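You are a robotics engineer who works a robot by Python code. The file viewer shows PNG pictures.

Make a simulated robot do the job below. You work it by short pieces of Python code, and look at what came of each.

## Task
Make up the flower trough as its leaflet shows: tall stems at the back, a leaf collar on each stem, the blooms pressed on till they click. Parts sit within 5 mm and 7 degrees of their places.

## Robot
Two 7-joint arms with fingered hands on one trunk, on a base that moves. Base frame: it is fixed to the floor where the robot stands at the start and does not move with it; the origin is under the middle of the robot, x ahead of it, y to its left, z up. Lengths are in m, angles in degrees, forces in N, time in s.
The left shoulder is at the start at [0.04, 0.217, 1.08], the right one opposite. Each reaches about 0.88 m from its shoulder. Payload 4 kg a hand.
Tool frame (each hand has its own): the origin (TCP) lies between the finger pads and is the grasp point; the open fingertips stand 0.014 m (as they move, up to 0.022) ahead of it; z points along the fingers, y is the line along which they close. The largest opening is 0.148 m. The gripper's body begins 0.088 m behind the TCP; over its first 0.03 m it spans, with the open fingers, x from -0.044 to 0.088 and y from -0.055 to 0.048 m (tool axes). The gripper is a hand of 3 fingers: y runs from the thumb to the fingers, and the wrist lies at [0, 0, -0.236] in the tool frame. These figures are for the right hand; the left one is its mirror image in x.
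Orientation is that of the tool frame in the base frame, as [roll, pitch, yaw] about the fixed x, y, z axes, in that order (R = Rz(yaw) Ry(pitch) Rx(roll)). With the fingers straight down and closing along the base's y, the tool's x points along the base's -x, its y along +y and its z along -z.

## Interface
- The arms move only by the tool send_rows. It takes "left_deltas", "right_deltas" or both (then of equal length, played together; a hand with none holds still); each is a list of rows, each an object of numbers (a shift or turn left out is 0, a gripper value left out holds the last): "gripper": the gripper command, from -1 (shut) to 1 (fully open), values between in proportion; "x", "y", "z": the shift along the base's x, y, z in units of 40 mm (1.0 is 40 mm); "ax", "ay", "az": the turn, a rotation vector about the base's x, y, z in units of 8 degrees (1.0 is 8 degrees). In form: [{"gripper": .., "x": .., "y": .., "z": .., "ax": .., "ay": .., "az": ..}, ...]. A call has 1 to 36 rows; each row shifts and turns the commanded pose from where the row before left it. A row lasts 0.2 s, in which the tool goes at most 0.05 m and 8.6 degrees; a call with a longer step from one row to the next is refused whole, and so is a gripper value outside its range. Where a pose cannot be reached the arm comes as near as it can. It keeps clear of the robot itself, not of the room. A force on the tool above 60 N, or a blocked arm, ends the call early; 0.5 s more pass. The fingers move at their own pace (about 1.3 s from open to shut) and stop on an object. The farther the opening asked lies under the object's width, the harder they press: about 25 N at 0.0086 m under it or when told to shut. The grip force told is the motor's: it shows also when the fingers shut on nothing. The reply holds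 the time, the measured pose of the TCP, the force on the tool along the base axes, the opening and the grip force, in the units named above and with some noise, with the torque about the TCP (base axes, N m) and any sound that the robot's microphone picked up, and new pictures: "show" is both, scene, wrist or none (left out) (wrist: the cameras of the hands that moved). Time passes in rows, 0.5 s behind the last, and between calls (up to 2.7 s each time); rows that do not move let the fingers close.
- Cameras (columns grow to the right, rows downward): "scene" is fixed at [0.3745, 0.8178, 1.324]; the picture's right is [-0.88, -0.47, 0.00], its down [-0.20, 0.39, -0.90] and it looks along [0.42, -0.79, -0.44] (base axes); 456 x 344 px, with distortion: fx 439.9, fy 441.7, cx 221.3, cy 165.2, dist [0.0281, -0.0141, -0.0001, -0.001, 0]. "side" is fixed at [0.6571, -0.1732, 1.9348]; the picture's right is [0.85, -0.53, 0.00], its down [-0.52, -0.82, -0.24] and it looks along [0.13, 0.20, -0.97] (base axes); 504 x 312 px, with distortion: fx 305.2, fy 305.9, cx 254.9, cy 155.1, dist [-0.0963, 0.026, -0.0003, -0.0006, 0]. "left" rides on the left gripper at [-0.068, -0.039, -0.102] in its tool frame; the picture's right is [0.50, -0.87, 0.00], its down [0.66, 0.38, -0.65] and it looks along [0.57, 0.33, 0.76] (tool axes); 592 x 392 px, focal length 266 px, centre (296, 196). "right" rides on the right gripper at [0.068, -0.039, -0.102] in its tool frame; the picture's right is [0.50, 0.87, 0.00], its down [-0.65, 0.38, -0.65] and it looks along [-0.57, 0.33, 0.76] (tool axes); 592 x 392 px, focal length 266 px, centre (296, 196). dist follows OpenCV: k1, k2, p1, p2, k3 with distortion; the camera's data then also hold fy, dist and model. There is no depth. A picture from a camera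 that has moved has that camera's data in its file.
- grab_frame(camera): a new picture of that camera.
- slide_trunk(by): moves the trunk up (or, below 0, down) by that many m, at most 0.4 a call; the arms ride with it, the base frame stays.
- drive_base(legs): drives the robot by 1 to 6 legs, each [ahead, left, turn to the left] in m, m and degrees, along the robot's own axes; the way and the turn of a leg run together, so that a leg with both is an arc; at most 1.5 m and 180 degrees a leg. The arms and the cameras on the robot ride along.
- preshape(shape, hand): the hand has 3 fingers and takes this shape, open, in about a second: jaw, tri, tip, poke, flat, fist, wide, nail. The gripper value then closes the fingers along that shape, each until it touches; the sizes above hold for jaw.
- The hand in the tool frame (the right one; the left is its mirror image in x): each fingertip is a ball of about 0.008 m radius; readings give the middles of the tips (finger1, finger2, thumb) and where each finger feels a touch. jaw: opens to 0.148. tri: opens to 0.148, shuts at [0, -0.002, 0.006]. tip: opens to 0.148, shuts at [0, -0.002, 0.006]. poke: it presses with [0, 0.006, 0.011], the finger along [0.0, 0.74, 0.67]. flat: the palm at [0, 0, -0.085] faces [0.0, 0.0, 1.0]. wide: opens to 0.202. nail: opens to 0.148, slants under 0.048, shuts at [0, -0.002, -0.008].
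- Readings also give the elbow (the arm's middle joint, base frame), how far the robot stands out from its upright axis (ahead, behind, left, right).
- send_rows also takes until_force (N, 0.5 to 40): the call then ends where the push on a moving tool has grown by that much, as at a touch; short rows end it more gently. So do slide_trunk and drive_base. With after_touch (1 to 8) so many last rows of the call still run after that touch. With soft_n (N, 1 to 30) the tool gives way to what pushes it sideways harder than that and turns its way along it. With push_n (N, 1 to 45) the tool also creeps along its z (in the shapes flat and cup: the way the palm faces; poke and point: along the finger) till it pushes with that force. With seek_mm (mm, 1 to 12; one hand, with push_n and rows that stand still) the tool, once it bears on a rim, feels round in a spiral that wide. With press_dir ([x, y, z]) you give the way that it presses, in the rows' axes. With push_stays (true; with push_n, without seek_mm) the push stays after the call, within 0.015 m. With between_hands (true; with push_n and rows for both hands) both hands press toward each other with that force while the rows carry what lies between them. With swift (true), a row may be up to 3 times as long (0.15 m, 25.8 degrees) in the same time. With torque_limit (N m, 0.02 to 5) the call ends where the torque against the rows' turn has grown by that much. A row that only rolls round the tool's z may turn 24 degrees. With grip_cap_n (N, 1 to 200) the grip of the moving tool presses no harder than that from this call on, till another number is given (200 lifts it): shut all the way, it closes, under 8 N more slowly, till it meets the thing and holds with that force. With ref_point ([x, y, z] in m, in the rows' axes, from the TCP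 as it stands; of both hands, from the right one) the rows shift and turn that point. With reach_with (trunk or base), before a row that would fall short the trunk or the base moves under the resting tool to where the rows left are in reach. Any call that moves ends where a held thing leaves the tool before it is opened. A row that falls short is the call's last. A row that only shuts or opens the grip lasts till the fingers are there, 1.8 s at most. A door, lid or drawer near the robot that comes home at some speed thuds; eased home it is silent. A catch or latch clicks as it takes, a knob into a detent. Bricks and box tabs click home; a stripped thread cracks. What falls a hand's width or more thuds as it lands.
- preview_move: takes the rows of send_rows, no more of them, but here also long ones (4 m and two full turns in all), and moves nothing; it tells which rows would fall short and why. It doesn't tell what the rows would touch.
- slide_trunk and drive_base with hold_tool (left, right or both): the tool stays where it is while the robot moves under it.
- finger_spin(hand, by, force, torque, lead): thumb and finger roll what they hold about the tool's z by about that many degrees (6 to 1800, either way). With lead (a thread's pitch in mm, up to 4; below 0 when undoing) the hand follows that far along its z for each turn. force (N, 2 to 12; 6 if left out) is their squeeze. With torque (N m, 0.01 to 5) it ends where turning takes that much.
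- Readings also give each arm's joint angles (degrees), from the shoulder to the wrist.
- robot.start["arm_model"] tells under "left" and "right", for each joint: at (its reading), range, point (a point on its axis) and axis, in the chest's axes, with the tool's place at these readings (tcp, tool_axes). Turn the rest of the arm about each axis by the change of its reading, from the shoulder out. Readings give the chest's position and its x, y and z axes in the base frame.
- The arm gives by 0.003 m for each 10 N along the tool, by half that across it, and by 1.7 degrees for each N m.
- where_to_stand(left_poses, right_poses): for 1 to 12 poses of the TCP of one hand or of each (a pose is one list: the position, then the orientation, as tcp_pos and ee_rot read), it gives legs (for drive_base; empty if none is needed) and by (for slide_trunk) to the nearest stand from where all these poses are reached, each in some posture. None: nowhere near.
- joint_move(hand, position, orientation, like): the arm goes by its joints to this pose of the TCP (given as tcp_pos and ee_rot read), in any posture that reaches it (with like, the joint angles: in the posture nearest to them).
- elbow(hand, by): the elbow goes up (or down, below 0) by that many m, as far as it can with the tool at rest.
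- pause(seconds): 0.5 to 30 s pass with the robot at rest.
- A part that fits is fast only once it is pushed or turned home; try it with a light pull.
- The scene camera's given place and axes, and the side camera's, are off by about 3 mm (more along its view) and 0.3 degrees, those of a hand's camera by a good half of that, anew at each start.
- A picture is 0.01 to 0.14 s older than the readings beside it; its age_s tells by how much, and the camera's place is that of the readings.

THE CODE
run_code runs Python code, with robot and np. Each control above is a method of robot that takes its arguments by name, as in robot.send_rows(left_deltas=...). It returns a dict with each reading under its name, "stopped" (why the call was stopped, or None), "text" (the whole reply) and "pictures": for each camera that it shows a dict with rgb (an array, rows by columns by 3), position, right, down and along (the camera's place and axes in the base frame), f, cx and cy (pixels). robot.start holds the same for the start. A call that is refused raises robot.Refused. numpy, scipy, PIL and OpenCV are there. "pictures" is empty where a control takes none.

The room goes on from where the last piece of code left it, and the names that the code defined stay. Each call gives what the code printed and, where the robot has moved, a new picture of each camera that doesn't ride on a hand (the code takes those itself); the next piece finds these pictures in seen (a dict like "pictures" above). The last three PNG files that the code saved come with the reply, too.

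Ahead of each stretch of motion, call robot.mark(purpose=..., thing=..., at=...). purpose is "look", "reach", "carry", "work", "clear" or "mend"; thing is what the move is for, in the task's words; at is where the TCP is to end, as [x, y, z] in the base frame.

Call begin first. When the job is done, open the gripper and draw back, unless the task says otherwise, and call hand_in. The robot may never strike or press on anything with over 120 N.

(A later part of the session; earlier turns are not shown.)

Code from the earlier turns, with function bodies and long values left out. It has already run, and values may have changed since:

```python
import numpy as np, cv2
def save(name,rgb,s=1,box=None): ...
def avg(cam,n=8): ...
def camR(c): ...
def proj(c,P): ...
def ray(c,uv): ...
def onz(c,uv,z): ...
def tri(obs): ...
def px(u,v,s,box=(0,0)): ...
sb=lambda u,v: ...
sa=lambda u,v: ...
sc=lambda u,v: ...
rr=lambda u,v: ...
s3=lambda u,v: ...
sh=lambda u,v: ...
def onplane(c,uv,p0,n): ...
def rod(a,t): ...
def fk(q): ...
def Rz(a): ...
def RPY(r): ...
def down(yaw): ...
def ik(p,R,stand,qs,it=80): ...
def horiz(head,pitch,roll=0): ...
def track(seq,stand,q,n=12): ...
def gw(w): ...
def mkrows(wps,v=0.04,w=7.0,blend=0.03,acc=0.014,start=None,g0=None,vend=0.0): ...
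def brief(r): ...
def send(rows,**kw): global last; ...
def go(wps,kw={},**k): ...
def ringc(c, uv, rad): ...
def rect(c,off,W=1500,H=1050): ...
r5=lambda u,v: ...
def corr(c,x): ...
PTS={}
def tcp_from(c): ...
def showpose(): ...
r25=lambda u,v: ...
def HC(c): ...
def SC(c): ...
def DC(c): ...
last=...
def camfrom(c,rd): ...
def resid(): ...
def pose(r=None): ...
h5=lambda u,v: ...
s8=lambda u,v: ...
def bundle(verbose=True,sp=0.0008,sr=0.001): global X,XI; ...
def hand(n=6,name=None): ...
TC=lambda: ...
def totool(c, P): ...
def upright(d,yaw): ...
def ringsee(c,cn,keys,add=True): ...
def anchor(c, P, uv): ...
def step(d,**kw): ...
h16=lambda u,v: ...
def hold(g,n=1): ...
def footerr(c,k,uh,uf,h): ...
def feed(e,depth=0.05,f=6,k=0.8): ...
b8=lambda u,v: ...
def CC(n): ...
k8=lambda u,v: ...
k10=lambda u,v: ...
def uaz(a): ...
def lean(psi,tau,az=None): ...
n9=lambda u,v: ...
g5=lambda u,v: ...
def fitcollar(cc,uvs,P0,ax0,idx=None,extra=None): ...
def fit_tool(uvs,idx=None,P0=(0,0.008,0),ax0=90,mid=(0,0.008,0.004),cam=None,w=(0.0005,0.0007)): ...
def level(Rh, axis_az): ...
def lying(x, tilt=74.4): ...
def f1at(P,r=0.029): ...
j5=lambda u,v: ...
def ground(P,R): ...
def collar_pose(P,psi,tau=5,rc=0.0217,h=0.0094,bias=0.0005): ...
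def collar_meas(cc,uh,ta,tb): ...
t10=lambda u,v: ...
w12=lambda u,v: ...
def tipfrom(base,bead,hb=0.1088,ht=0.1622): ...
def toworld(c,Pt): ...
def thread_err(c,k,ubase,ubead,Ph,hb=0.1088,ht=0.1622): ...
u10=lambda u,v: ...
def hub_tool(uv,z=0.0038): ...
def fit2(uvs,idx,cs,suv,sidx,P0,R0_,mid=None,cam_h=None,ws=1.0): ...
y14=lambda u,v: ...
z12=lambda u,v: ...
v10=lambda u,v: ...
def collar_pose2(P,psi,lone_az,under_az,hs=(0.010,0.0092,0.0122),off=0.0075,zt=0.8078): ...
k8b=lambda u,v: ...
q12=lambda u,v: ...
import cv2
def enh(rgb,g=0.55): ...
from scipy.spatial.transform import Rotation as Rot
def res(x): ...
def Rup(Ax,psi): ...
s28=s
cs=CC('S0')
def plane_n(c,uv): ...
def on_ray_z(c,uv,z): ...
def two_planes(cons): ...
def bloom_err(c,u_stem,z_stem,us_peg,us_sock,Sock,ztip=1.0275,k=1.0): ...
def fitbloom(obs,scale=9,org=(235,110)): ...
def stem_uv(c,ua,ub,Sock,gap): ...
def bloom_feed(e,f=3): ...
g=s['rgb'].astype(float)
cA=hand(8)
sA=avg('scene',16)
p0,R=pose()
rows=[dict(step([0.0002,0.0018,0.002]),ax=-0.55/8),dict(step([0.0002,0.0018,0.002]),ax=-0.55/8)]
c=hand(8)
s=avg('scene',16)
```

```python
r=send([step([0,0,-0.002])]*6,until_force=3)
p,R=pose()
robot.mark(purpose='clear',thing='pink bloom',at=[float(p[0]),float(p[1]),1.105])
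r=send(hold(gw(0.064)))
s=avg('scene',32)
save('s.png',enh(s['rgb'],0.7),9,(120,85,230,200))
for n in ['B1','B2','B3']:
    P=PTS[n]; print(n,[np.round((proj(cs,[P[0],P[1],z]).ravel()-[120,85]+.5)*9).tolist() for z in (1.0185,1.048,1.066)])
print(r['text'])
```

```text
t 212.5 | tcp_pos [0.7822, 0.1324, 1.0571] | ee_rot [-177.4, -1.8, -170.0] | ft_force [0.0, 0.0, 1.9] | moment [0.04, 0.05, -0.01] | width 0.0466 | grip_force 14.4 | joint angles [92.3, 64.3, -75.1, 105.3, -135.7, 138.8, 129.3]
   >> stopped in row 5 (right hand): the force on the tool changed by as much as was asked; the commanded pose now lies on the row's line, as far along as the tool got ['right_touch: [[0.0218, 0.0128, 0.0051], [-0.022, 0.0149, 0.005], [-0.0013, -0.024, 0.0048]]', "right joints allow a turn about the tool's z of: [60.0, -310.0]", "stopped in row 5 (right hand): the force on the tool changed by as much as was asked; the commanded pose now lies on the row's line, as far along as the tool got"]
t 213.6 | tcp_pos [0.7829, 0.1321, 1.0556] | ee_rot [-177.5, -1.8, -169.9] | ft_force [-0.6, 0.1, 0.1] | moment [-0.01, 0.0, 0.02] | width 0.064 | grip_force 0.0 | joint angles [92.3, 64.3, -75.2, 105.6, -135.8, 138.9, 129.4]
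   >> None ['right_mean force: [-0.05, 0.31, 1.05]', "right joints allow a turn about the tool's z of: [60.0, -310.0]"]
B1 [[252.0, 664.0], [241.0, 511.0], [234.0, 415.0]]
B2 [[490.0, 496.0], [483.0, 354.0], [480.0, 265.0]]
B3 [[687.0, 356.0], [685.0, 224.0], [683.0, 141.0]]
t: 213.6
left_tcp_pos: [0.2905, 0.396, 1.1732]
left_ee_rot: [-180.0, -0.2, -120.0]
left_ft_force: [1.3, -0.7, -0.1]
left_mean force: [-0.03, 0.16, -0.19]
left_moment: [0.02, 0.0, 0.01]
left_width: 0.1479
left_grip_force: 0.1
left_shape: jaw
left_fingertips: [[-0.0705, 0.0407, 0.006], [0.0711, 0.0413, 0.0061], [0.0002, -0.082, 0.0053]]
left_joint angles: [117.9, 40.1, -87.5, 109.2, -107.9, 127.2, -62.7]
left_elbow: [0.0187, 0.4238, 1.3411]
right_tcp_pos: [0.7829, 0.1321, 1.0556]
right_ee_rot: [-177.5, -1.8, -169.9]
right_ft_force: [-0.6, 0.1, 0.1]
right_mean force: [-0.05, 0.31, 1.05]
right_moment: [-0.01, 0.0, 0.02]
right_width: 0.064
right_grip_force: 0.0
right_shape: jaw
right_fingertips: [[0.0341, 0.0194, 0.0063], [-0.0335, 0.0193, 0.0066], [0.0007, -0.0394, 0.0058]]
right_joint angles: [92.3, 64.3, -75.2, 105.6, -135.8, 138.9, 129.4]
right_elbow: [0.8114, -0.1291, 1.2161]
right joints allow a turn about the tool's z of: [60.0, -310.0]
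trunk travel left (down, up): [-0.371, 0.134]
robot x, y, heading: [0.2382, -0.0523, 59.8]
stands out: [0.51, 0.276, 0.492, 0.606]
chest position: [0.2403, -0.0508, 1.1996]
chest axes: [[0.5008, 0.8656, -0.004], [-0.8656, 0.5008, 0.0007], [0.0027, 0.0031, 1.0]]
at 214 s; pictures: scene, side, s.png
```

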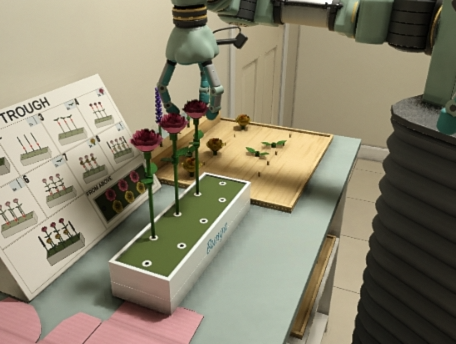

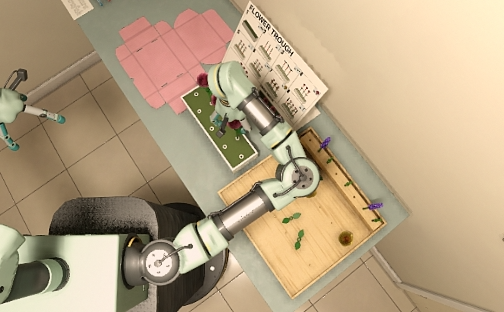

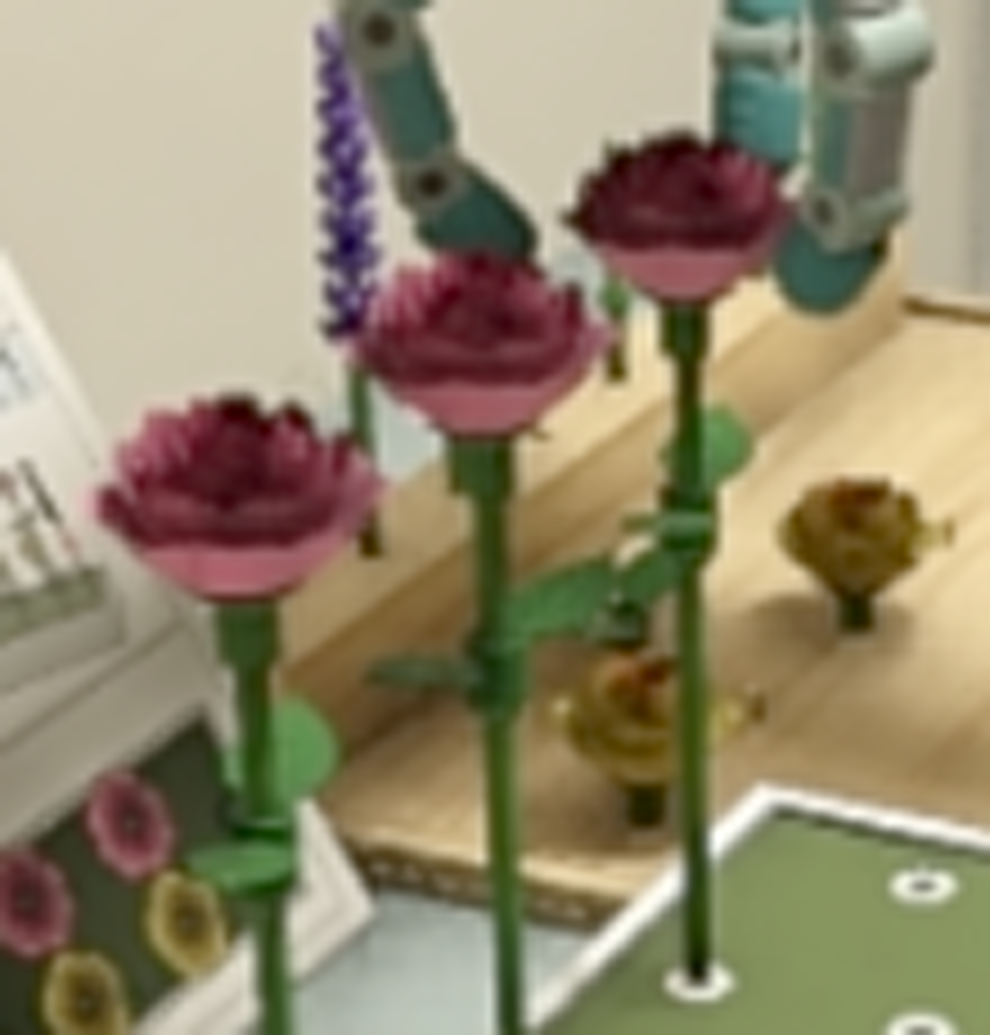

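```python
p,R=pose()
def overlay(rgb,cam,polys,scale,box):
    im=np.ascontiguousarray(cv2.resize(rgb[box[1]:box[3],box[0]:box[2]],None,fx=scale,fy=scale,interpolation=cv2.INTER_CUBIC))
    for P,col in polys:
        uv=(proj(cam,P)-[box[0],box[1]]+.5)*scale
        cv2.polylines(im,[np.round(uv).astype(np.int32)],False,col,1,cv2.LINE_AA)
    return im
th=np.linspace(0,2*np.pi,60)
def ring(p,R,r,z): return p+(R@np.c_[r*np.cos(th),r*np.sin(th),z+0*th].T).T
im=overlay(enh(s['rgb'],0.7),cs,[(ring(p,R,0.045,-0.091),(255,0,0)),(ring(p,R,0.045,-0.118),(0,0,255)),(ring(p,R,0.03,-0.15),(255,255,0))],8,(140,0,260,125))
save('s.png',im)
im=overlay(enh(s28['rgb'],0.7),cs,[],8,(85,0,215,145))
save('s2.png',im)
c=hand(4); save('h.png',c['rgb'],2)
```

```text
at 214 s; pictures: s.png, s2.png, h.png
```

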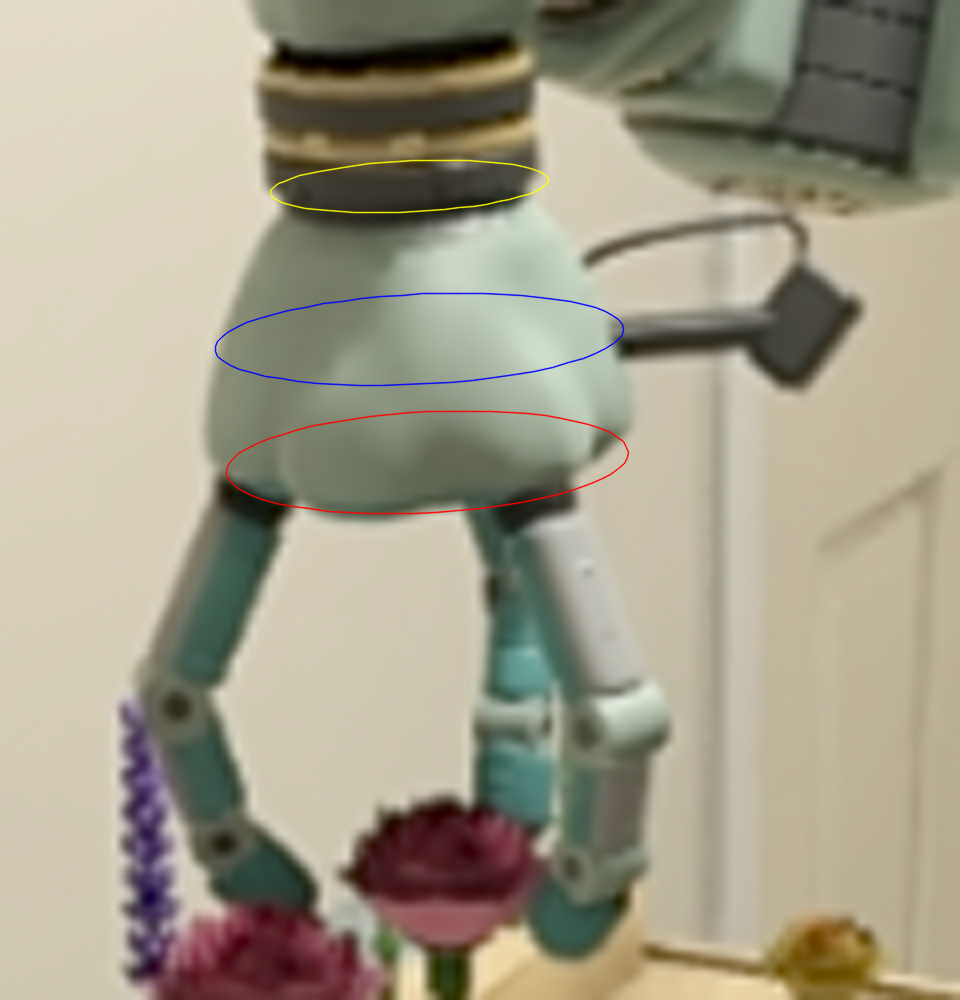

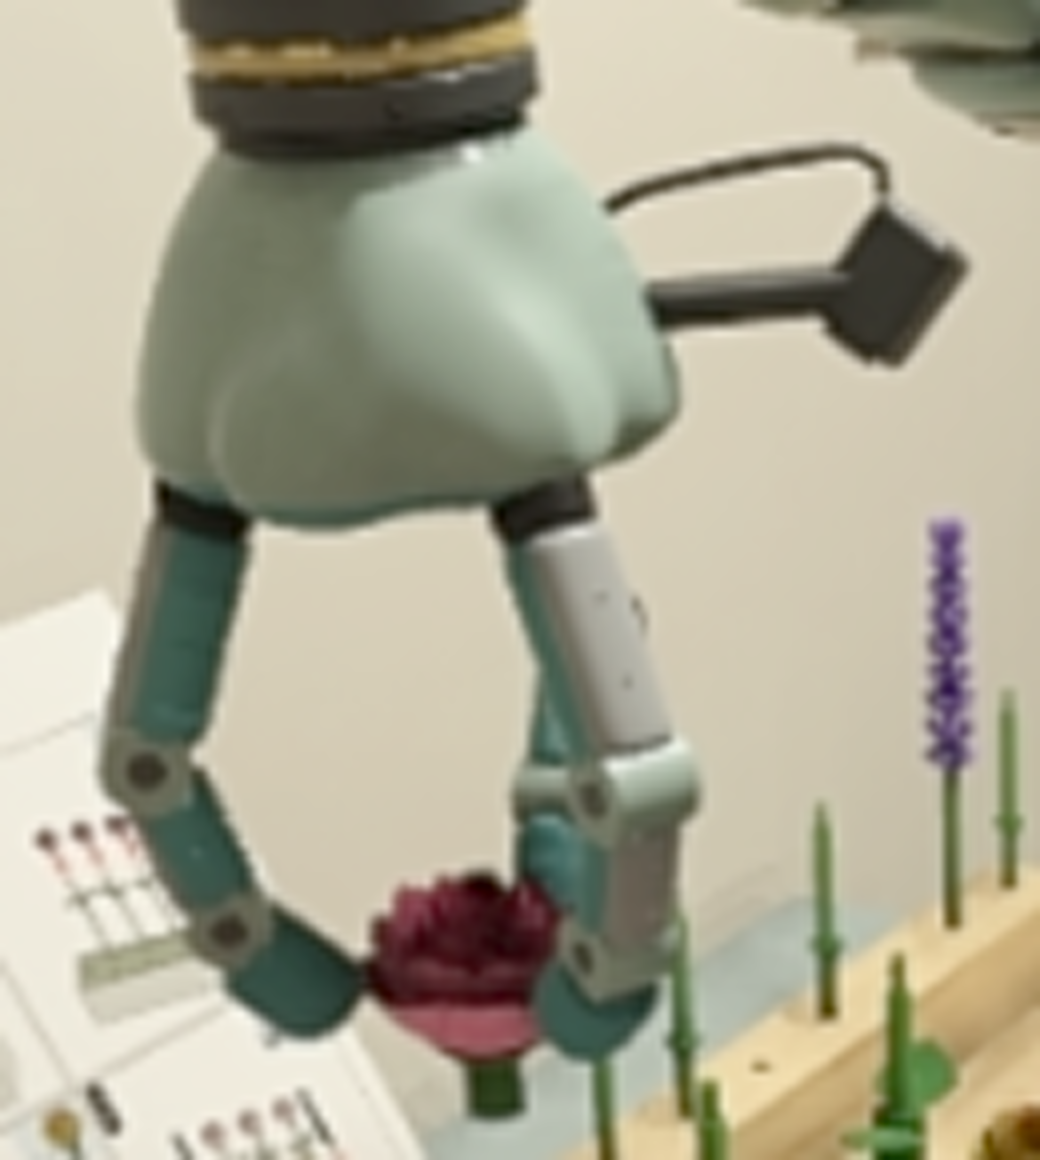

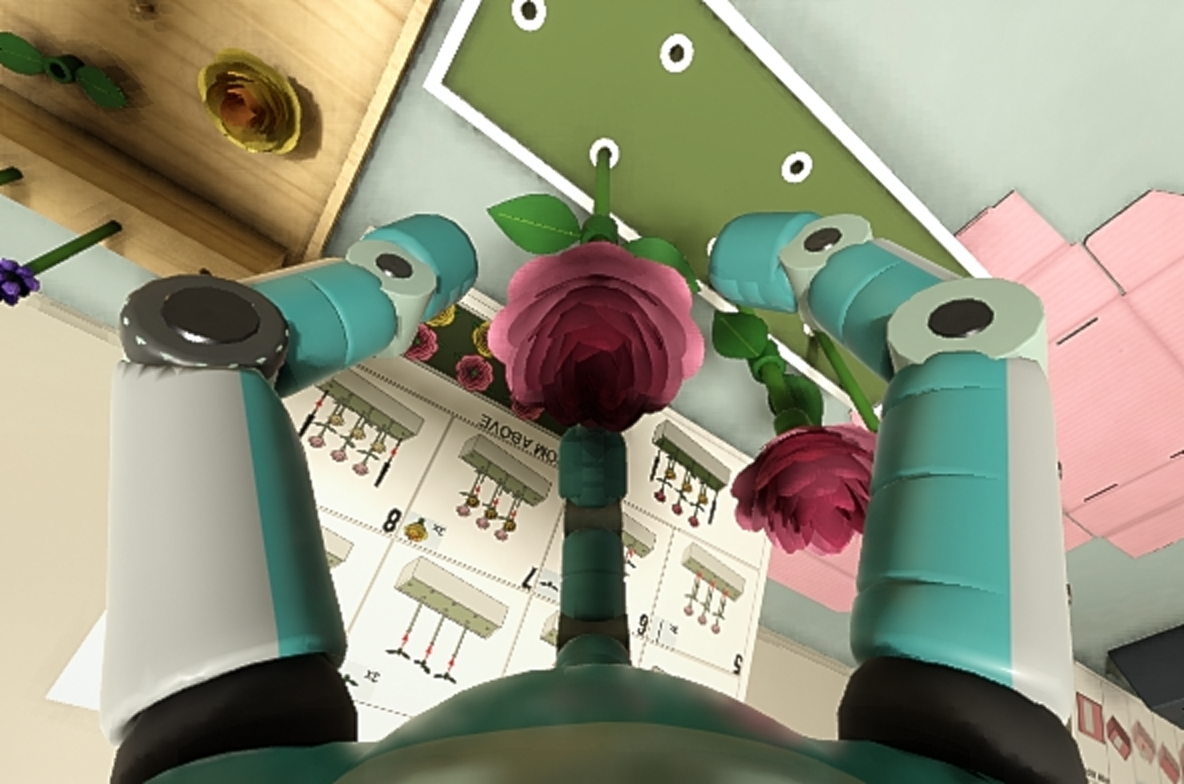

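```python
def segd(Q,a,b):
    d=b-a; t=np.clip((Q-a)@d/(d@d),0,1); return np.linalg.norm(Q-a-t[:,None]*d,axis=1)
PROF=np.array([[0,-0.085],[0.039,-0.085],[0.047,-0.091],[0.0485,-0.10],[0.045,-0.118],[0.031,-0.139],[0.032,-0.185],[0.045,-0.2],[0.047,-0.28],[0,-0.28]])
from matplotlib.path import Path as MPath
PP=MPath(PROF)
def hand_sdf(Q,w):
    rt=w/2+0.008; out={}
    for nm,a in (('f1',30),('f2',150),('th',270)):
        u=np.array([np.cos(np.radians(a)),np.sin(np.radians(a)),0]); z=np.array([0,0,1.])
        ch=[u*0.036-0.092*z,u*(0.039+0.52*rt)-0.036*z,u*(rt+0.0125)-0.006*z,u*rt+0.006*z]
        out[nm]=np.min([segd(Q,ch[0],ch[1])-0.0115,segd(Q,ch[1],ch[2])-0.011,segd(Q,ch[2],ch[3])-0.0095],axis=0)
    q2=np.c_[np.hypot(Q[:,0],Q[:,1]),Q[:,2]]
    d=np.min([segd(q2,PROF[i],PROF[i+1]) for i in range(len(PROF)-1)],axis=0)
    out['palm']=np.where(PP.contains_points(q2),-d,d)
    cc_=np.array([0.072,-0.0415,-0.108])
    out['cam']=np.minimum(np.linalg.norm(Q-cc_,axis=1)-0.017,segd(Q,np.array([0,0,-0.116]),cc_)-0.006)
    return out
def revo(xy,prof,dz=0.003):
    P=[]
    prof=np.array(prof)
    for (r0,z0),(r1,z1) in zip(prof[:-1],prof[1:]):
        n=max(1,int(np.hypot(r1-r0,z1-z0)/dz))
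        for t in np.linspace(0,1,n+1):
            r=r0+(r1-r0)*t; m=max(4,int(2*np.pi*r/0.004)); a=np.linspace(0,2*np.pi,m,endpoint=False)
            P.append(np.c_[xy[0]+r*np.cos(a),xy[1]+r*np.sin(a),np.full(m,z0+(z1-z0)*t)])
    return np.vstack(P)
def bloom_pts(xy,zs): return revo(xy,[(0.0057,zs),(0.0057,zs+0.012),(0.0265,zs+0.024),(0.0265,zs+0.036),(0.021,zs+0.046),(0.001,zs+0.046)])
def leaves_pts(xy,ztop,az):
    u=np.array([np.cos(np.radians(az)),np.sin(np.radians(az)),0]); v=np.array([-u[1],u[0],0]); P=[]
    for t in np.arange(-0.039,0.0391,0.003):
        hw=0.0105*np.sin(np.pi*np.clip((abs(t)-0.006)/0.033,0,1))**0.8 if abs(t)>0.0065 else 0.0065
        for s_ in np.linspace(-hw,hw,5):
            for dz in (-0.005,0.005): P.append(np.array([xy[0],xy[1],ztop-0.004+0.2*abs(t)+dz])+u*t+v*s_)
    return np.array(P)
def stem_pts(xy,z0,z1): return revo(xy,[(0.003,z0),(0.003,z1)],0.004)
def lav_pts(xy,z0,zt): return revo(xy,[(0.003,z0),(0.003,zt-0.09),(0.010,zt-0.088),(0.010,zt-0.04),(0.007,zt),(0.001,zt)])
OB={}
for n,az in (('B1',113),('B2',70),('B3',110)):
    OB['pink'+n]=bloom_pts(PTS[n],1.0185); OB['stem'+n]=stem_pts(PTS[n],0.865,1.02); OB['leaf'+n]=leaves_pts(PTS[n],0.987,az)
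OB['V1']=lav_pts(PTS['V1t'],0.849,1.008); OB['V2']=lav_pts(PTS['V2t'],0.849,1.01)
for n in ('S1','S2','S3'): OB[n]=stem_pts(PTS[n+'b'],0.849,0.932)
for n in ('Y1','Y2','Y3'): OB[n]=bloom_pts(PTS[n],0.8078)
def clear(p,R,w,skip=(),OBs=None,allp=False):
    best=[]
    for n,P in (OBs or OB).items():
        if n in skip or np.linalg.norm(P[:,:2].mean(0)-np.array(p)[:2])>0.22: continue
        o=hand_sdf((P-p)@R,w); k=min(o,key=lambda k:o[k].min()); best.append((round(o[k].min()*1000,1),n,k))
    best.sort(); return best[:4] if allp else (best[0] if best else (999,'',''))
def lean2(psi,tau,az):
    # hand body displaced toward azimuth az
    return Rot.from_rotvec(np.radians(tau)*np.array([-np.sin(np.radians(az)),np.cos(np.radians(az)),0])).as_matrix()@down(psi)
print(lean2(213.5,15,183.5)[:,2])
for tau in (12,15,18,22):
  for psi in (183.5,213.5,243.5):
    R_=lean2(psi,tau,183.5); F2_=np.array(PTS['F2'])
    print(tau,psi,[ (z,)+clear(np.array([F2_[0],F2_[1],z])-R_[:,2]*0.006,R_,0.024) for z in (0.915,0.93,0.945,0.96,0.975)])
cd=CC('D0'); print('table back corner',onz(cd,np.array([1025/2.5,530/2.5]),0.80),onz(cd,np.array([800/2.5,258/2.5]),0.80))
```

```text
Traceback (most recent call last):
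  File "code114", line 4, in <module>
    from matplotlib.path import Path as MPath
ModuleNotFoundError: No module named 'matplotlib'
at 214 s; pictures: none, as the robot has not moved
```

```python
def hand_sdf(Q,w):
    rt=w/2+0.008; out={}
    for nm,a in (('f1',30),('f2',150),('th',270)):
        u=np.array([np.cos(np.radians(a)),np.sin(np.radians(a)),0]); z=np.array([0,0,1.])
        ch=[u*0.036-0.092*z,u*(0.039+0.52*rt)-0.036*z,u*(rt+0.0125)-0.006*z,u*rt+0.006*z]
        out[nm]=np.min([segd(Q,ch[0],ch[1])-0.0115,segd(Q,ch[1],ch[2])-0.011,segd(Q,ch[2],ch[3])-0.0095],axis=0)
    q2=np.c_[np.hypot(Q[:,0],Q[:,1]),Q[:,2]]
    d=np.min([segd(q2,PROF[i],PROF[i+1]) for i in range(len(PROF)-1)],axis=0)
    ins=(q2[:,1]<-0.085)&(q2[:,1]>-0.28)&(q2[:,0]<np.interp(-q2[:,1],-PROF[1:-1,1],PROF[1:-1,0]))
    out['palm']=np.where(ins,-d,d)
    cc_=np.array([0.072,-0.0415,-0.108])
    out['cam']=np.minimum(np.linalg.norm(Q-cc_,axis=1)-0.017,segd(Q,np.array([0,0,-0.116]),cc_)-0.006)
    return out
def revo(xy,prof,dz=0.003):
    P=[]
    prof=np.array(prof)
    for (r0,z0),(r1,z1) in zip(prof[:-1],prof[1:]):
        n=max(1,int(np.hypot(r1-r0,z1-z0)/dz))
        for t in np.linspace(0,1,n+1):
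            r=r0+(r1-r0)*t; m=max(4,int(2*np.pi*r/0.004)); a=np.linspace(0,2*np.pi,m,endpoint=False)
            P.append(np.c_[xy[0]+r*np.cos(a),xy[1]+r*np.sin(a),np.full(m,z0+(z1-z0)*t)])
    return np.vstack(P)
def bloom_pts(xy,zs): return revo(xy,[(0.0057,zs),(0.0057,zs+0.012),(0.0265,zs+0.024),(0.0265,zs+0.036),(0.021,zs+0.046),(0.001,zs+0.046)])
def leaves_pts(xy,ztop,az):
    u=np.array([np.cos(np.radians(az)),np.sin(np.radians(az)),0]); v=np.array([-u[1],u[0],0]); P=[]
    for t in np.arange(-0.039,0.0391,0.003):
        hw=0.0105*abs(np.sin(np.pi*np.clip((abs(t)-0.006)/0.033,0,1)))**0.8 if abs(t)>0.0065 else 0.0065
        for s_ in np.linspace(-hw,hw,5):
            for dz in (-0.005,0.005): P.append(np.array([xy[0],xy[1],ztop-0.004+0.2*abs(t)+dz])+u*t+v*s_)
    return np.array(P)
def stem_pts(xy,z0,z1): return revo(xy,[(0.003,z0),(0.003,z1)],0.004)
def lav_pts(xy,z0,zt): return revo(xy,[(0.003,z0),(0.003,zt-0.09),(0.010,zt-0.088),(0.010,zt-0.04),(0.007,zt),(0.001,zt)])
OB={}
for n,az in (('B1',113),('B2',70),('B3',110)):
    OB['pink'+n]=bloom_pts(PTS[n],1.0185); OB['stem'+n]=stem_pts(PTS[n],0.865,1.02); OB['leaf'+n]=leaves_pts(PTS[n],0.987,az)
OB['V1']=lav_pts(PTS['V1t'],0.849,1.008); OB['V2']=lav_pts(PTS['V2t'],0.849,1.01)
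for n in ('S1','S2','S3'): OB[n]=stem_pts(PTS[n+'b'],0.849,0.932)
for n in ('Y1','Y2','Y3'): OB[n]=bloom_pts(PTS[n],0.8078)
def clear(p,R,w,skip=(),OBs=None,allp=False):
    best=[]; p=np.asarray(p,float)
    for n,P in (OBs or OB).items():
        if n in skip or np.linalg.norm(P[:,:2].mean(0)-p[:2])>0.22: continue
        o=hand_sdf((P-p)@R,w); k=min(o,key=lambda k:o[k].min()); best.append((round(float(o[k].min())*1000,1),n,k))
    best.sort(); return best[:4] if allp else (best[0] if best else (999,'',''))
def lean2(psi,tau,az):
    # hand body displaced toward azimuth az
    return Rot.from_rotvec(np.radians(tau)*np.array([-np.sin(np.radians(az)),np.cos(np.radians(az)),0])).as_matrix()@down(psi)
print(lean2(213.5,15,183.5)[:,2])
for tau in (12,15,18,22):
  for psi in (183.5,213.5,243.5):
    R_=lean2(psi,tau,183.5); F2_=np.array(PTS['F2'])
    print(tau,psi,[ (z,)+clear(np.array([F2_[0],F2_[1],z])-R_[:,2]*0.006,R_,0.024) for z in (0.915,0.93,0.945,0.96,0.975)])
cd=CC('D0'); print('table back corner',onz(cd,np.array([1025/2.5,530/2.5]),0.80),onz(cd,np.array([800/2.5,258/2.5]),0.80))
```

```text
[ 0.2583  0.0158 -0.9659]
12 183.5 [(0.915, 9.3, 'pinkB2', 'palm'), (0.93, 4.2, 'pinkB2', 'palm'), (0.945, 3.9, 'pinkB2', 'palm'), (0.96, 3.9, 'pinkB2', 'f2'), (0.975, -0.2, 'pinkB2', 'f2')]
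12 213.5 [(0.915, 9.3, 'pinkB2', 'palm'), (0.93, 4.2, 'pinkB2', 'palm'), (0.945, 3.9, 'pinkB2', 'palm'), (0.96, 8.3, 'pinkB2', 'palm'), (0.975, 12.5, 'leafB2', 'th')]
12 243.5 [(0.915, -0.8, 'leafB2', 'th'), (0.93, -6.8, 'leafB2', 'th'), (0.945, -7.9, 'leafB2', 'th'), (0.96, -3.7, 'leafB2', 'th'), (0.975, -0.3, 'pinkB2', 'th')]
15 183.5 [(0.915, 14.7, 'pinkB2', 'palm'), (0.93, 10.0, 'pinkB2', 'palm'), (0.945, 9.4, 'pinkB2', 'palm'), (0.96, 6.9, 'pinkB2', 'f2'), (0.975, 1.9, 'pinkB2', 'f2')]
15 213.5 [(0.915, 14.7, 'pinkB2', 'palm'), (0.93, 10.0, 'pinkB2', 'palm'), (0.945, 9.4, 'pinkB2', 'palm'), (0.96, 13.8, 'leafB2', 'th'), (0.975, 13.4, 'leafB2', 'th')]
15 243.5 [(0.915, 1.6, 'leafB2', 'th'), (0.93, -5.0, 'leafB2', 'th'), (0.945, -4.9, 'leafB2', 'th'), (0.96, -1.6, 'leafB2', 'th'), (0.975, 1.9, 'leafB2', 'th')]
18 183.5 [(0.915, 18.7, 'leafB2', 'f2'), (0.93, 15.6, 'leafB2', 'f2'), (0.945, 14.9, 'pinkB2', 'palm'), (0.96, 9.7, 'pinkB2', 'f2'), (0.975, 3.9, 'pinkB2', 'f2')]
18 213.5 [(0.915, 19.9, 'pinkB2', 'palm'), (0.93, 15.6, 'pinkB2', 'palm'), (0.945, 14.9, 'pinkB2', 'palm'), (0.96, 14.8, 'leafB2', 'th'), (0.975, 14.2, 'leafB2', 'th')]
18 243.5 [(0.915, 3.9, 'leafB2', 'th'), (0.93, -2.7, 'leafB2', 'th'), (0.945, -1.8, 'leafB2', 'th'), (0.96, 0.4, 'leafB2', 'th'), (0.975, 3.2, 'leafB2', 'th')]
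22 183.5 [(0.915, 21.4, 'leafB2', 'f2'), (0.93, 19.4, 'leafB2', 'f2'), (0.945, 20.1, 'leafB2', 'f2'), (0.96, 13.3, 'pinkB2', 'f2'), (0.975, 6.5, 'pinkB2', 'f2')]
22 213.5 [(0.915, 26.8, 'pinkB2', 'palm'), (0.93, 22.4, 'leafB2', 'th'), (0.945, 19.1, 'leafB2', 'th'), (0.96, 16.0, 'leafB2', 'th'), (0.975, 15.3, 'leafB2', 'th')]
22 243.5 [(0.915, 6.7, 'leafB2', 'th'), (0.93, 1.1, 'leafB2', 'th'), (0.945, 2.0, 'leafB2', 'th'), (0.96, 3.1, 'leafB2', 'th'), (0.975, 4.9, 'leafB2', 'th')]
table back corner [ 1.1913 -0.4412  0.8   ] [1.1496 0.0998 0.8   ]
at 214 s; pictures: none, as the robot has not moved
```

```python
def Rz(a): return Rot.from_euler('z',a,degrees=True).as_matrix()
for n in ('S1','S3'):
  P=np.array(PTS[n+'b'])
  for zt in (0.897,0.912):
    out=[]
    for D in (-60,-30,-15,0,15,30,45,60,75,90,105):
        R_=Rz(D)@lean2(208,15,183.5)
        cl=min(clear(np.array([P[0],P[1],zt+dz])-R_[:,2]*0.006,R_,0.02,skip=(n,)) for dz in (0,0.02,0.04,0.06,0.08))
        out.append((D,cl[0],cl[2]))
    print(n,zt,out)
```

```text
S1 0.897 [(-60, -22.0, 'palm'), (-30, -10.1, 'palm'), (-15, -2.7, 'palm'), (0, -1.9, 'f2'), (15, -8.6, 'f2'), (30, -9.0, 'f2'), (45, -0.1, 'f2'), (60, 10.3, 'f2'), (75, 17.8, 'f2'), (90, 25.2, 'f2'), (105, 23.6, 'th')]
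S1 0.912 [(-60, -14.6, 'palm'), (-30, -7.1, 'palm'), (-15, -0.5, 'palm'), (0, -1.5, 'f2'), (15, -8.5, 'f2'), (30, -8.6, 'f2'), (45, -0.0, 'f2'), (60, 10.3, 'f2'), (75, 17.8, 'f2'), (90, 25.2, 'f2'), (105, 23.6, 'th')]
S3 0.897 [(-60, -22.6, 'palm'), (-30, -10.3, 'palm'), (-15, -3.2, 'palm'), (0, -3.4, 'f2'), (15, -10.1, 'f2'), (30, -9.6, 'f2'), (45, 0.0, 'f2'), (60, 10.2, 'f2'), (75, 17.5, 'f2'), (90, 24.1, 'palm'), (105, 22.1, 'th')]
S3 0.912 [(-60, -16.2, 'palm'), (-30, -8.3, 'palm'), (-15, -1.8, 'palm'), (0, -3.2, 'f2'), (15, -10.1, 'f2'), (30, -9.6, 'f2'), (45, 0.0, 'f2'), (60, 10.2, 'f2'), (75, 17.5, 'f2'), (90, 25.0, 'f2'), (105, 22.1, 'th')]
at 214 s; pictures: none, as the robot has not moved
```

```python
def rows2poses(rows,p=None,R=None,w=None):
    if p is None: p,R=pose()
    if w is None: w=last['right_width']
    out=[]
    for r_ in rows:
        p=p+0.04*np.array([r_.get('x',0),r_.get('y',0),r_.get('z',0)])
        R=Rot.from_rotvec(np.radians(8)*np.array([r_.get('ax',0),r_.get('ay',0),r_.get('az',0)])).as_matrix()@R
        if 'gripper' in r_ and r_['gripper']>-0.99: w=(r_['gripper']+1)/2*0.148
        out.append((p,R,w))
    return out
from scipy.spatial import cKDTree
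def checkpath(wps,skip=(),held=None,show=True,**k):
    rows=mkrows(wps,**k); ps=rows2poses(rows); res=[]
    allP=np.vstack([P for n,P in OB.items() if n not in skip]); T=cKDTree(allP)
    prev=pose()+(ps[0][2],)
    for (p,R,w) in ps:
        cl=min(clear(p,R,w,skip),clear((p+prev[0])/2,R,w,skip))
        hd=999
        if held is not None: hd=round(float(min(T.query(p+held@R.T)[0].min(),T.query((p+prev[0])/2+held@R.T)[0].min()))*1000)
        res.append((np.round(p,3).tolist(),cl,hd)); prev=(p,R,w)
    if show:
        print(len(rows),'rows; worst:',sorted(res,key=lambda x:x[1][0])[:3]); 
        if held is not None: print('held worst',sorted(res,key=lambda x:x[2])[:2])
        print(robot.preview_move(right_deltas=rows)['text'][:300])
    return res
p,R=pose()
RT=lean2(208,15,183.5); RK=Rz(72)@RT
S=np.array([1.0157,-0.1152,0.897]); G=S-RK[:,2]*0.006
wps=[(p+[0,0,0.05],R,None,0.025),((0.90,-0.04,1.09),Rz(35)@lean2(208,8,183.5),gw(0.03)),(G+[-0.01,-0.01,0.11],RK,gw(0.024)),(G+[0,0,0.055],RK,gw(0.024),0.025),(G,RK,gw(0.024),0.015)]
res=checkpath(wps,skip=('pinkB3',),blend=0.025)
print([x[1] for x in res])
```

```text
23 rows; worst: [([1.015, -0.117, 0.925], (6.8, 'S1', 'f1'), 999), ([1.015, -0.117, 0.911], (6.8, 'S1', 'f1'), 999), ([1.015, -0.117, 0.903], (6.8, 'S1', 'f1'), 999)]
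every row is in reach
right fingertips at the last pose, as now bent (base frame): [[1.002, -0.15, 0.888], [0.99, -0.085, 0.904], [1.054, -0.109, 0.902]]
[(33.5, 'pinkB2', 'f2'), (37.2, 'pinkB2', 'f2'), (47.3, 'pinkB2', 'f2'), (60.7, 'pinkB2', 'f2'), (72.5, 'stemB3', 'f1'), (82.4, 'stemB3', 'f1'), (97.0, 'leafB3', 'f1'), (111.1, 'leafB3', 'f1'), (125.4, 'leafB3', 'f2'), (116.0, 'V1', 'th'), (98.8, 'V1', 'th'), (75.0, 'V1', 'th'), (53.5, 'V1', 'th'), (37.1, 'V1', 'th'), (31.8, 'V1', 'th'), (32.7, 'V1', 'f2'), (28.2, 'V1', 'f2'), (21.0, 'V1', 'f2'), (11.7, 'S1', 'f1'), (7.0, 'S1', 'f1'), (6.8, 'S1', 'f1'), (6.8, 'S1', 'f1'), (6.8, 'S1', 'f1')]
at 214 s; pictures: scene, side
```

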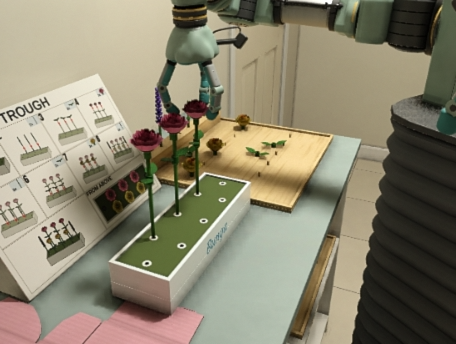

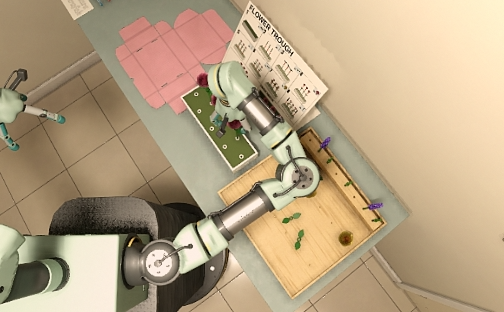

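```python
res=checkpath(wps,blend=0.025,show=False); print([x[1] for x in res[:8]])
robot.mark(purpose='reach',thing='short stem',at=G.tolist())
r=go(wps,blend=0.025)
c=hand(12,'R37')
save('h.png',c['rgb'],2)
s=avg('scene',16)
save('s.png',s['rgb'],5,(110,40,290,220))
p,R=pose()
print(proj(c,[S,PTS['S1b'],[1.0157,-0.1152,0.876],[1.0154,-0.1149,0.931]])*2)
```

```text
[(2.4, 'pinkB3', 'f2'), (7.1, 'pinkB3', 'f2'), (18.0, 'pinkB3', 'f2'), (23.4, 'pinkB3', 'f1'), (24.5, 'pinkB3', 'f1'), (37.9, 'pinkB3', 'f1'), (58.9, 'pinkB3', 'f2'), (78.1, 'pinkB3', 'f2')]
t 219.6 | tcp_pos [1.0157, -0.1162, 0.9039] | ee_rot [-173.7, 13.6, -79.4] | ft_force [0.2, -0.1, 1.0] | moment [-0.02, 0.02, 0.0] | width 0.0249 | grip_force 0.1 | joint angles [103.2, 95.7, -113.9, 72.1, -100.7, 80.3, 0.8]
   >> None ["right joints allow a turn about the tool's z of: [170.0, -170.0]"]
[[594.1224 343.7237]
 [626.502  235.047 ]
 [609.8333 291.2909]
 [561.0634 456.1851]]
at 220 s; pictures: scene, side, h.png, s.png
```

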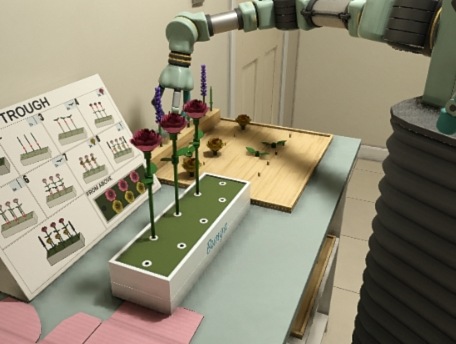

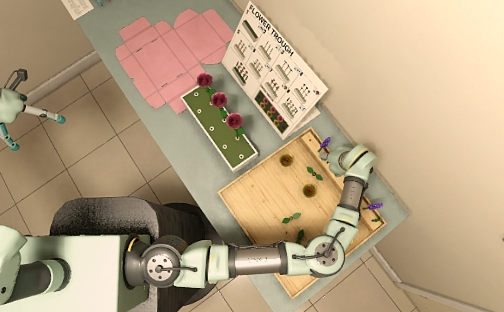

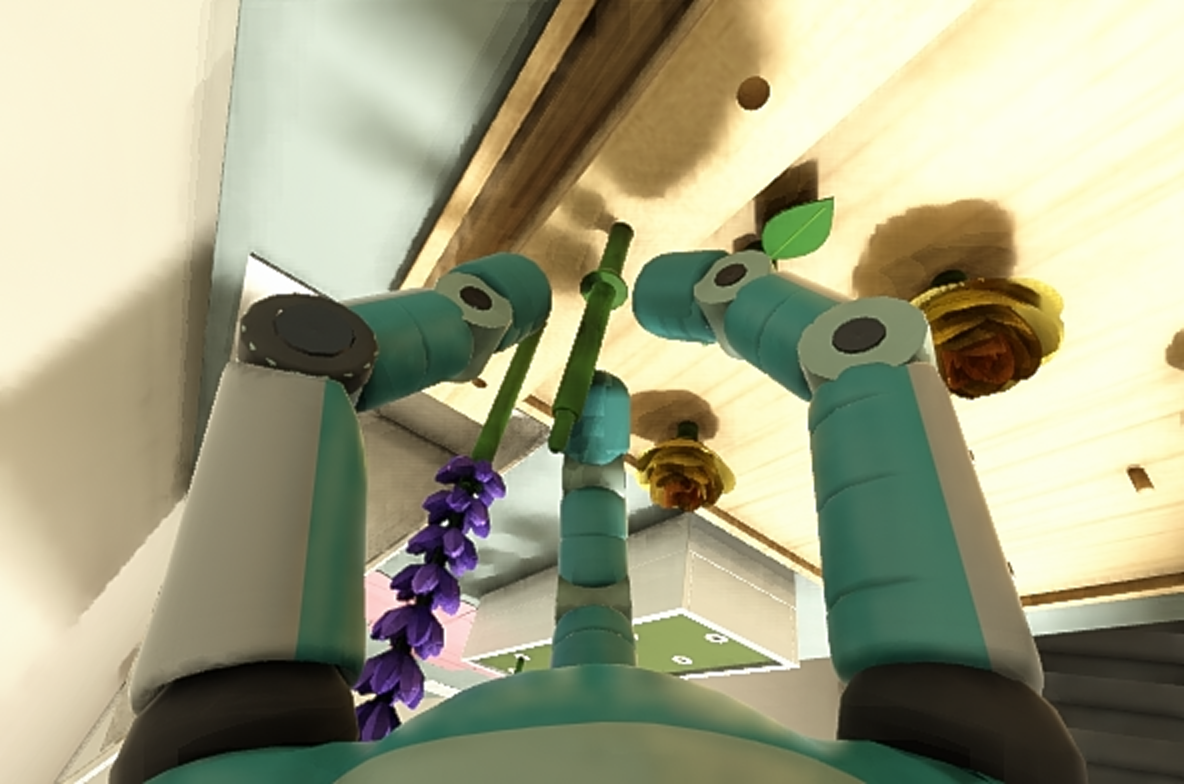

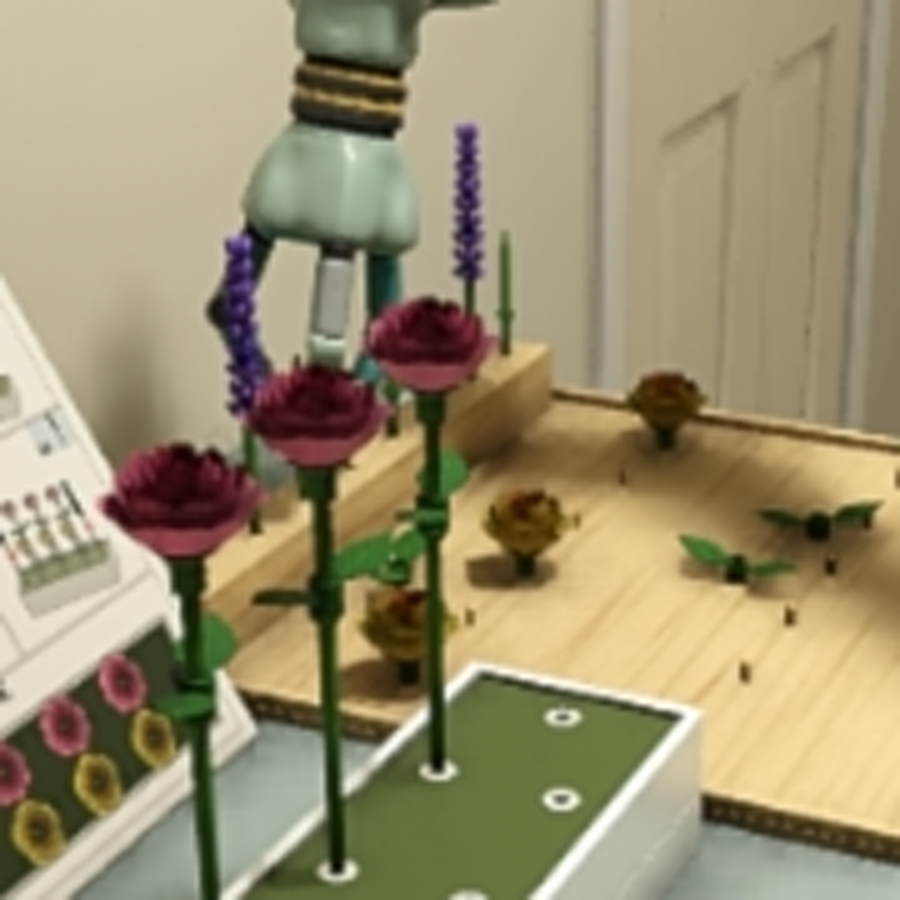

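```python
Pb=on_ray_z(c,(621/2-.5,231/2-.5),0.849); Pm_=on_ray_z(c,(604/2-.5,289/2-.5),0.8755); Ptp=on_ray_z(c,(556/2-.5,446/2-.5),0.930)
print(Pb,Pm_,Ptp)
tips=p+R[:,2]*0.006; want=(Pm_*0.62+Ptp*0.38); d=want-tips; d[2]=0; print(d)
r=send([step(d)]+hold(-1),grip_cap_n=10)
print(r['right_fingertips'],r['right_touch'])
c=hand(12,'R38')
save('h.png',enh(c['rgb'],0.7),6,(220,90,370,260))
```

```text
[ 1.0185 -0.1154  0.849 ] [ 1.0175 -0.1142  0.8755] [ 1.018  -0.1158  0.93  ]
[ 0.0016 -0.0001  0.    ]
t 221.4 | tcp_pos [1.0158, -0.1163, 0.9045] | ee_rot [-173.8, 13.5, -79.4] | ft_force [0.1, 0.4, -0.5] | moment [-0.01, 0.0, 0.0] | width 0.0047 | grip_force 10.2 | joint angles [103.2, 95.4, -113.8, 71.6, -100.6, 80.4, 0.5]
   >> None ['right_touch: [[0.0011, 0.0025, 0.0072], [-0.0039, 0.0022, 0.0035], [-0.0004, -0.0035, 0.0045]]', "right joints allow a turn about the tool's z of: [170.0, -170.0]"]
[[0.0069, 0.0048, 0.0041], [-0.0091, 0.0045, 0.0052], [0.0008, -0.0093, 0.0045]] [[0.0011, 0.0025, 0.0072], [-0.0039, 0.0022, 0.0035], [-0.0004, -0.0035, 0.0045]]
at 221 s; pictures: scene, side, h.png
```

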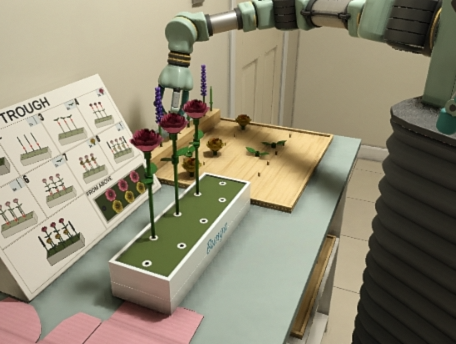

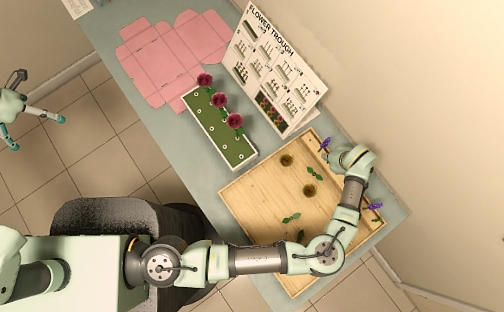

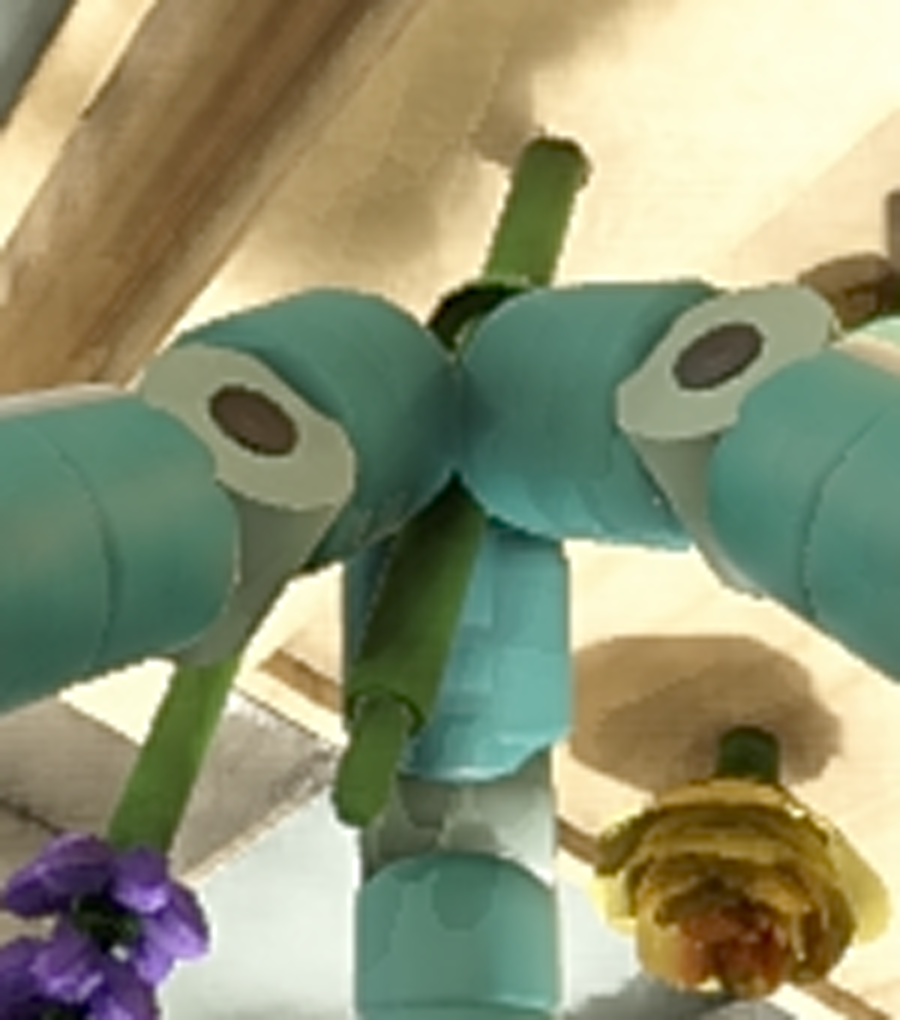

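```python
p,R=pose()
Dn=R.T@np.array([0,0,-1.]); Gt=np.array([-0.0005,0,0.005]); Lf=(p+R@Gt)[2]-0.809
print(Dn,Lf)
Foot=Gt+Dn*Lf
held=np.array([Gt+Dn*t for t in np.arange(-0.033,Lf,0.004)])
del OB['S1']
F1_=np.array(PTS['F1'])
RT=Rz(-72)@R
H=F1_+[0,0,0.009]-RT@Foot
print(H)
wps=[(p+[0,0,0.075],R,None,0.016),((0.93,-0.09,0.99),Rz(-20)@R,None),((0.79,0.0,0.99),Rz(-62)@R,None),((0.712,0.085,0.985),RT,None),((0.700,0.25,0.98),RT,None),(H+[-0.004,-0.006,0.006],RT,None,0.02),(H,RT,None,0.012)]
res=checkpath(wps,held=held,blend=0.02)
print([x[1][0] for x in res])
```

```text
[0.2334 0.105  0.9667] 0.09078331021342267
[0.7146 0.3006 0.9699]
26 rows; worst: [([0.715, 0.301, 0.97], (15.4, 'leafB1', 'f2'), 43), ([0.713, 0.092, 0.985], (16.4, 'pinkB3', 'f2'), 61), ([0.734, 0.061, 0.986], (17.2, 'pinkB3', 'f2'), 65)]
held worst [([1.004, -0.113, 0.981], (19.9, 'V1', 'f2'), 39), ([0.98, -0.105, 0.984], (24.6, 'V1', 'f2'), 39)]
every row is in reach
right fingertips at the last pose, as now bent (base frame): [[0.709, 0.301, 0.962], [0.722, 0.309, 0.966], [0.721, 0.293, 0.965]]
[18.1, 18.1, 18.1, 18.3, 19.4, 19.9, 24.6, 29.8, 43.1, 59.9, 79.0, 101.4, 87.6, 69.8, 53.3, 29.2, 17.2, 16.4, 25.6, 26.1, 26.3, 30.7, 24.1, 21.1, 19.1, 15.4]
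at 221 s; pictures: scene, side
```

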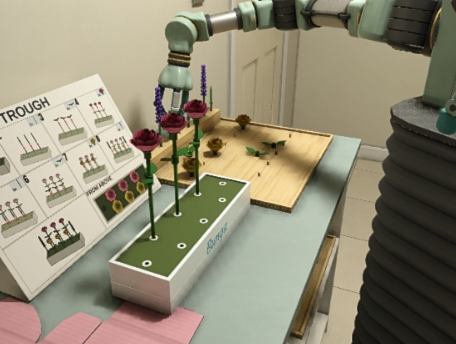

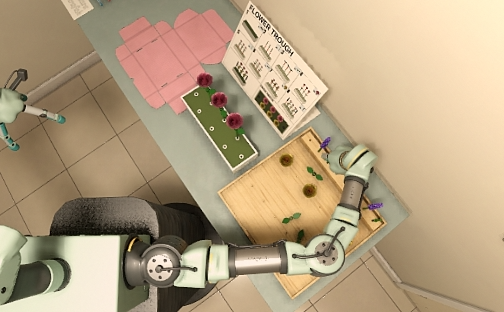

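```python
wps=[(p+[0,0,0.075],R,None,0.016),((0.93,-0.09,0.99),Rz(-20)@R,None),((0.785,0.0,0.99),Rz(-62)@R,None),((0.706,0.08,0.985),RT,None,0.03),((0.698,0.25,0.98),RT,None),(H+[-0.004,-0.006,0.006],RT,None,0.02),(H,RT,None,0.012)]
res=checkpath(wps,held=held,blend=0.02)
robot.mark(purpose='carry',thing='short stem',at=(H+[0,0,-0.044]).tolist())
r=go(wps,blend=0.02)
c=hand(16,'R39'); s=avg('scene',24)
save('h.png',enh(c['rgb'],0.7),5,(220,50,400,260))
save('s.png',enh(s['rgb'],0.7),5,(100,70,290,290))
p,R=pose(); print(proj(c,[p+R@Foot,F1_]),proj(cs,[p+R@Foot,F1_]))
```

```text
27 rows; worst: [([0.715, 0.301, 0.97], (15.4, 'leafB1', 'f2'), 43), ([1.016, -0.116, 0.913], (18.1, 'V1', 'f2'), 42), ([1.016, -0.116, 0.929], (18.1, 'V1', 'f2'), 42)]
held worst [([1.003, -0.112, 0.981], (20.0, 'V1', 'f2'), 39), ([0.977, -0.104, 0.984], (25.7, 'V1', 'f2'), 39)]
every row is in reach
right fingertips at the last pose, as now bent (base frame): [[0.709, 0.301, 0.962], [0.722, 0.309, 0.966], [0.721, 0.293, 0.965]]
t 228.0 | tcp_pos [0.7158, 0.2996, 0.9691] | ee_rot [-173.8, 13.6, -151.3] | ft_force [0.5, 0.8, -0.3] | moment [-0.01, -0.01, 0.0] | width 0.0043 | grip_force 6.8 | joint angles [97.6, 37.2, -101.0, 99.3, -133.5, 108.9, 149.2]
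   >> None ['right_touch: [[0.0013, 0.0006, 0.006], [-0.0043, 0.0021, 0.0051], [-0.0007, -0.0032, 0.0052]]', "right joints allow a turn about the tool's z of: [40.0, -330.0]"]
[[321.4841  86.764 ]
 [325.3222  81.6911]] [[180.7761 240.9309]
 [181.2772 245.3863]]
at 228 s; pictures: scene, side, h.png, s.png
```

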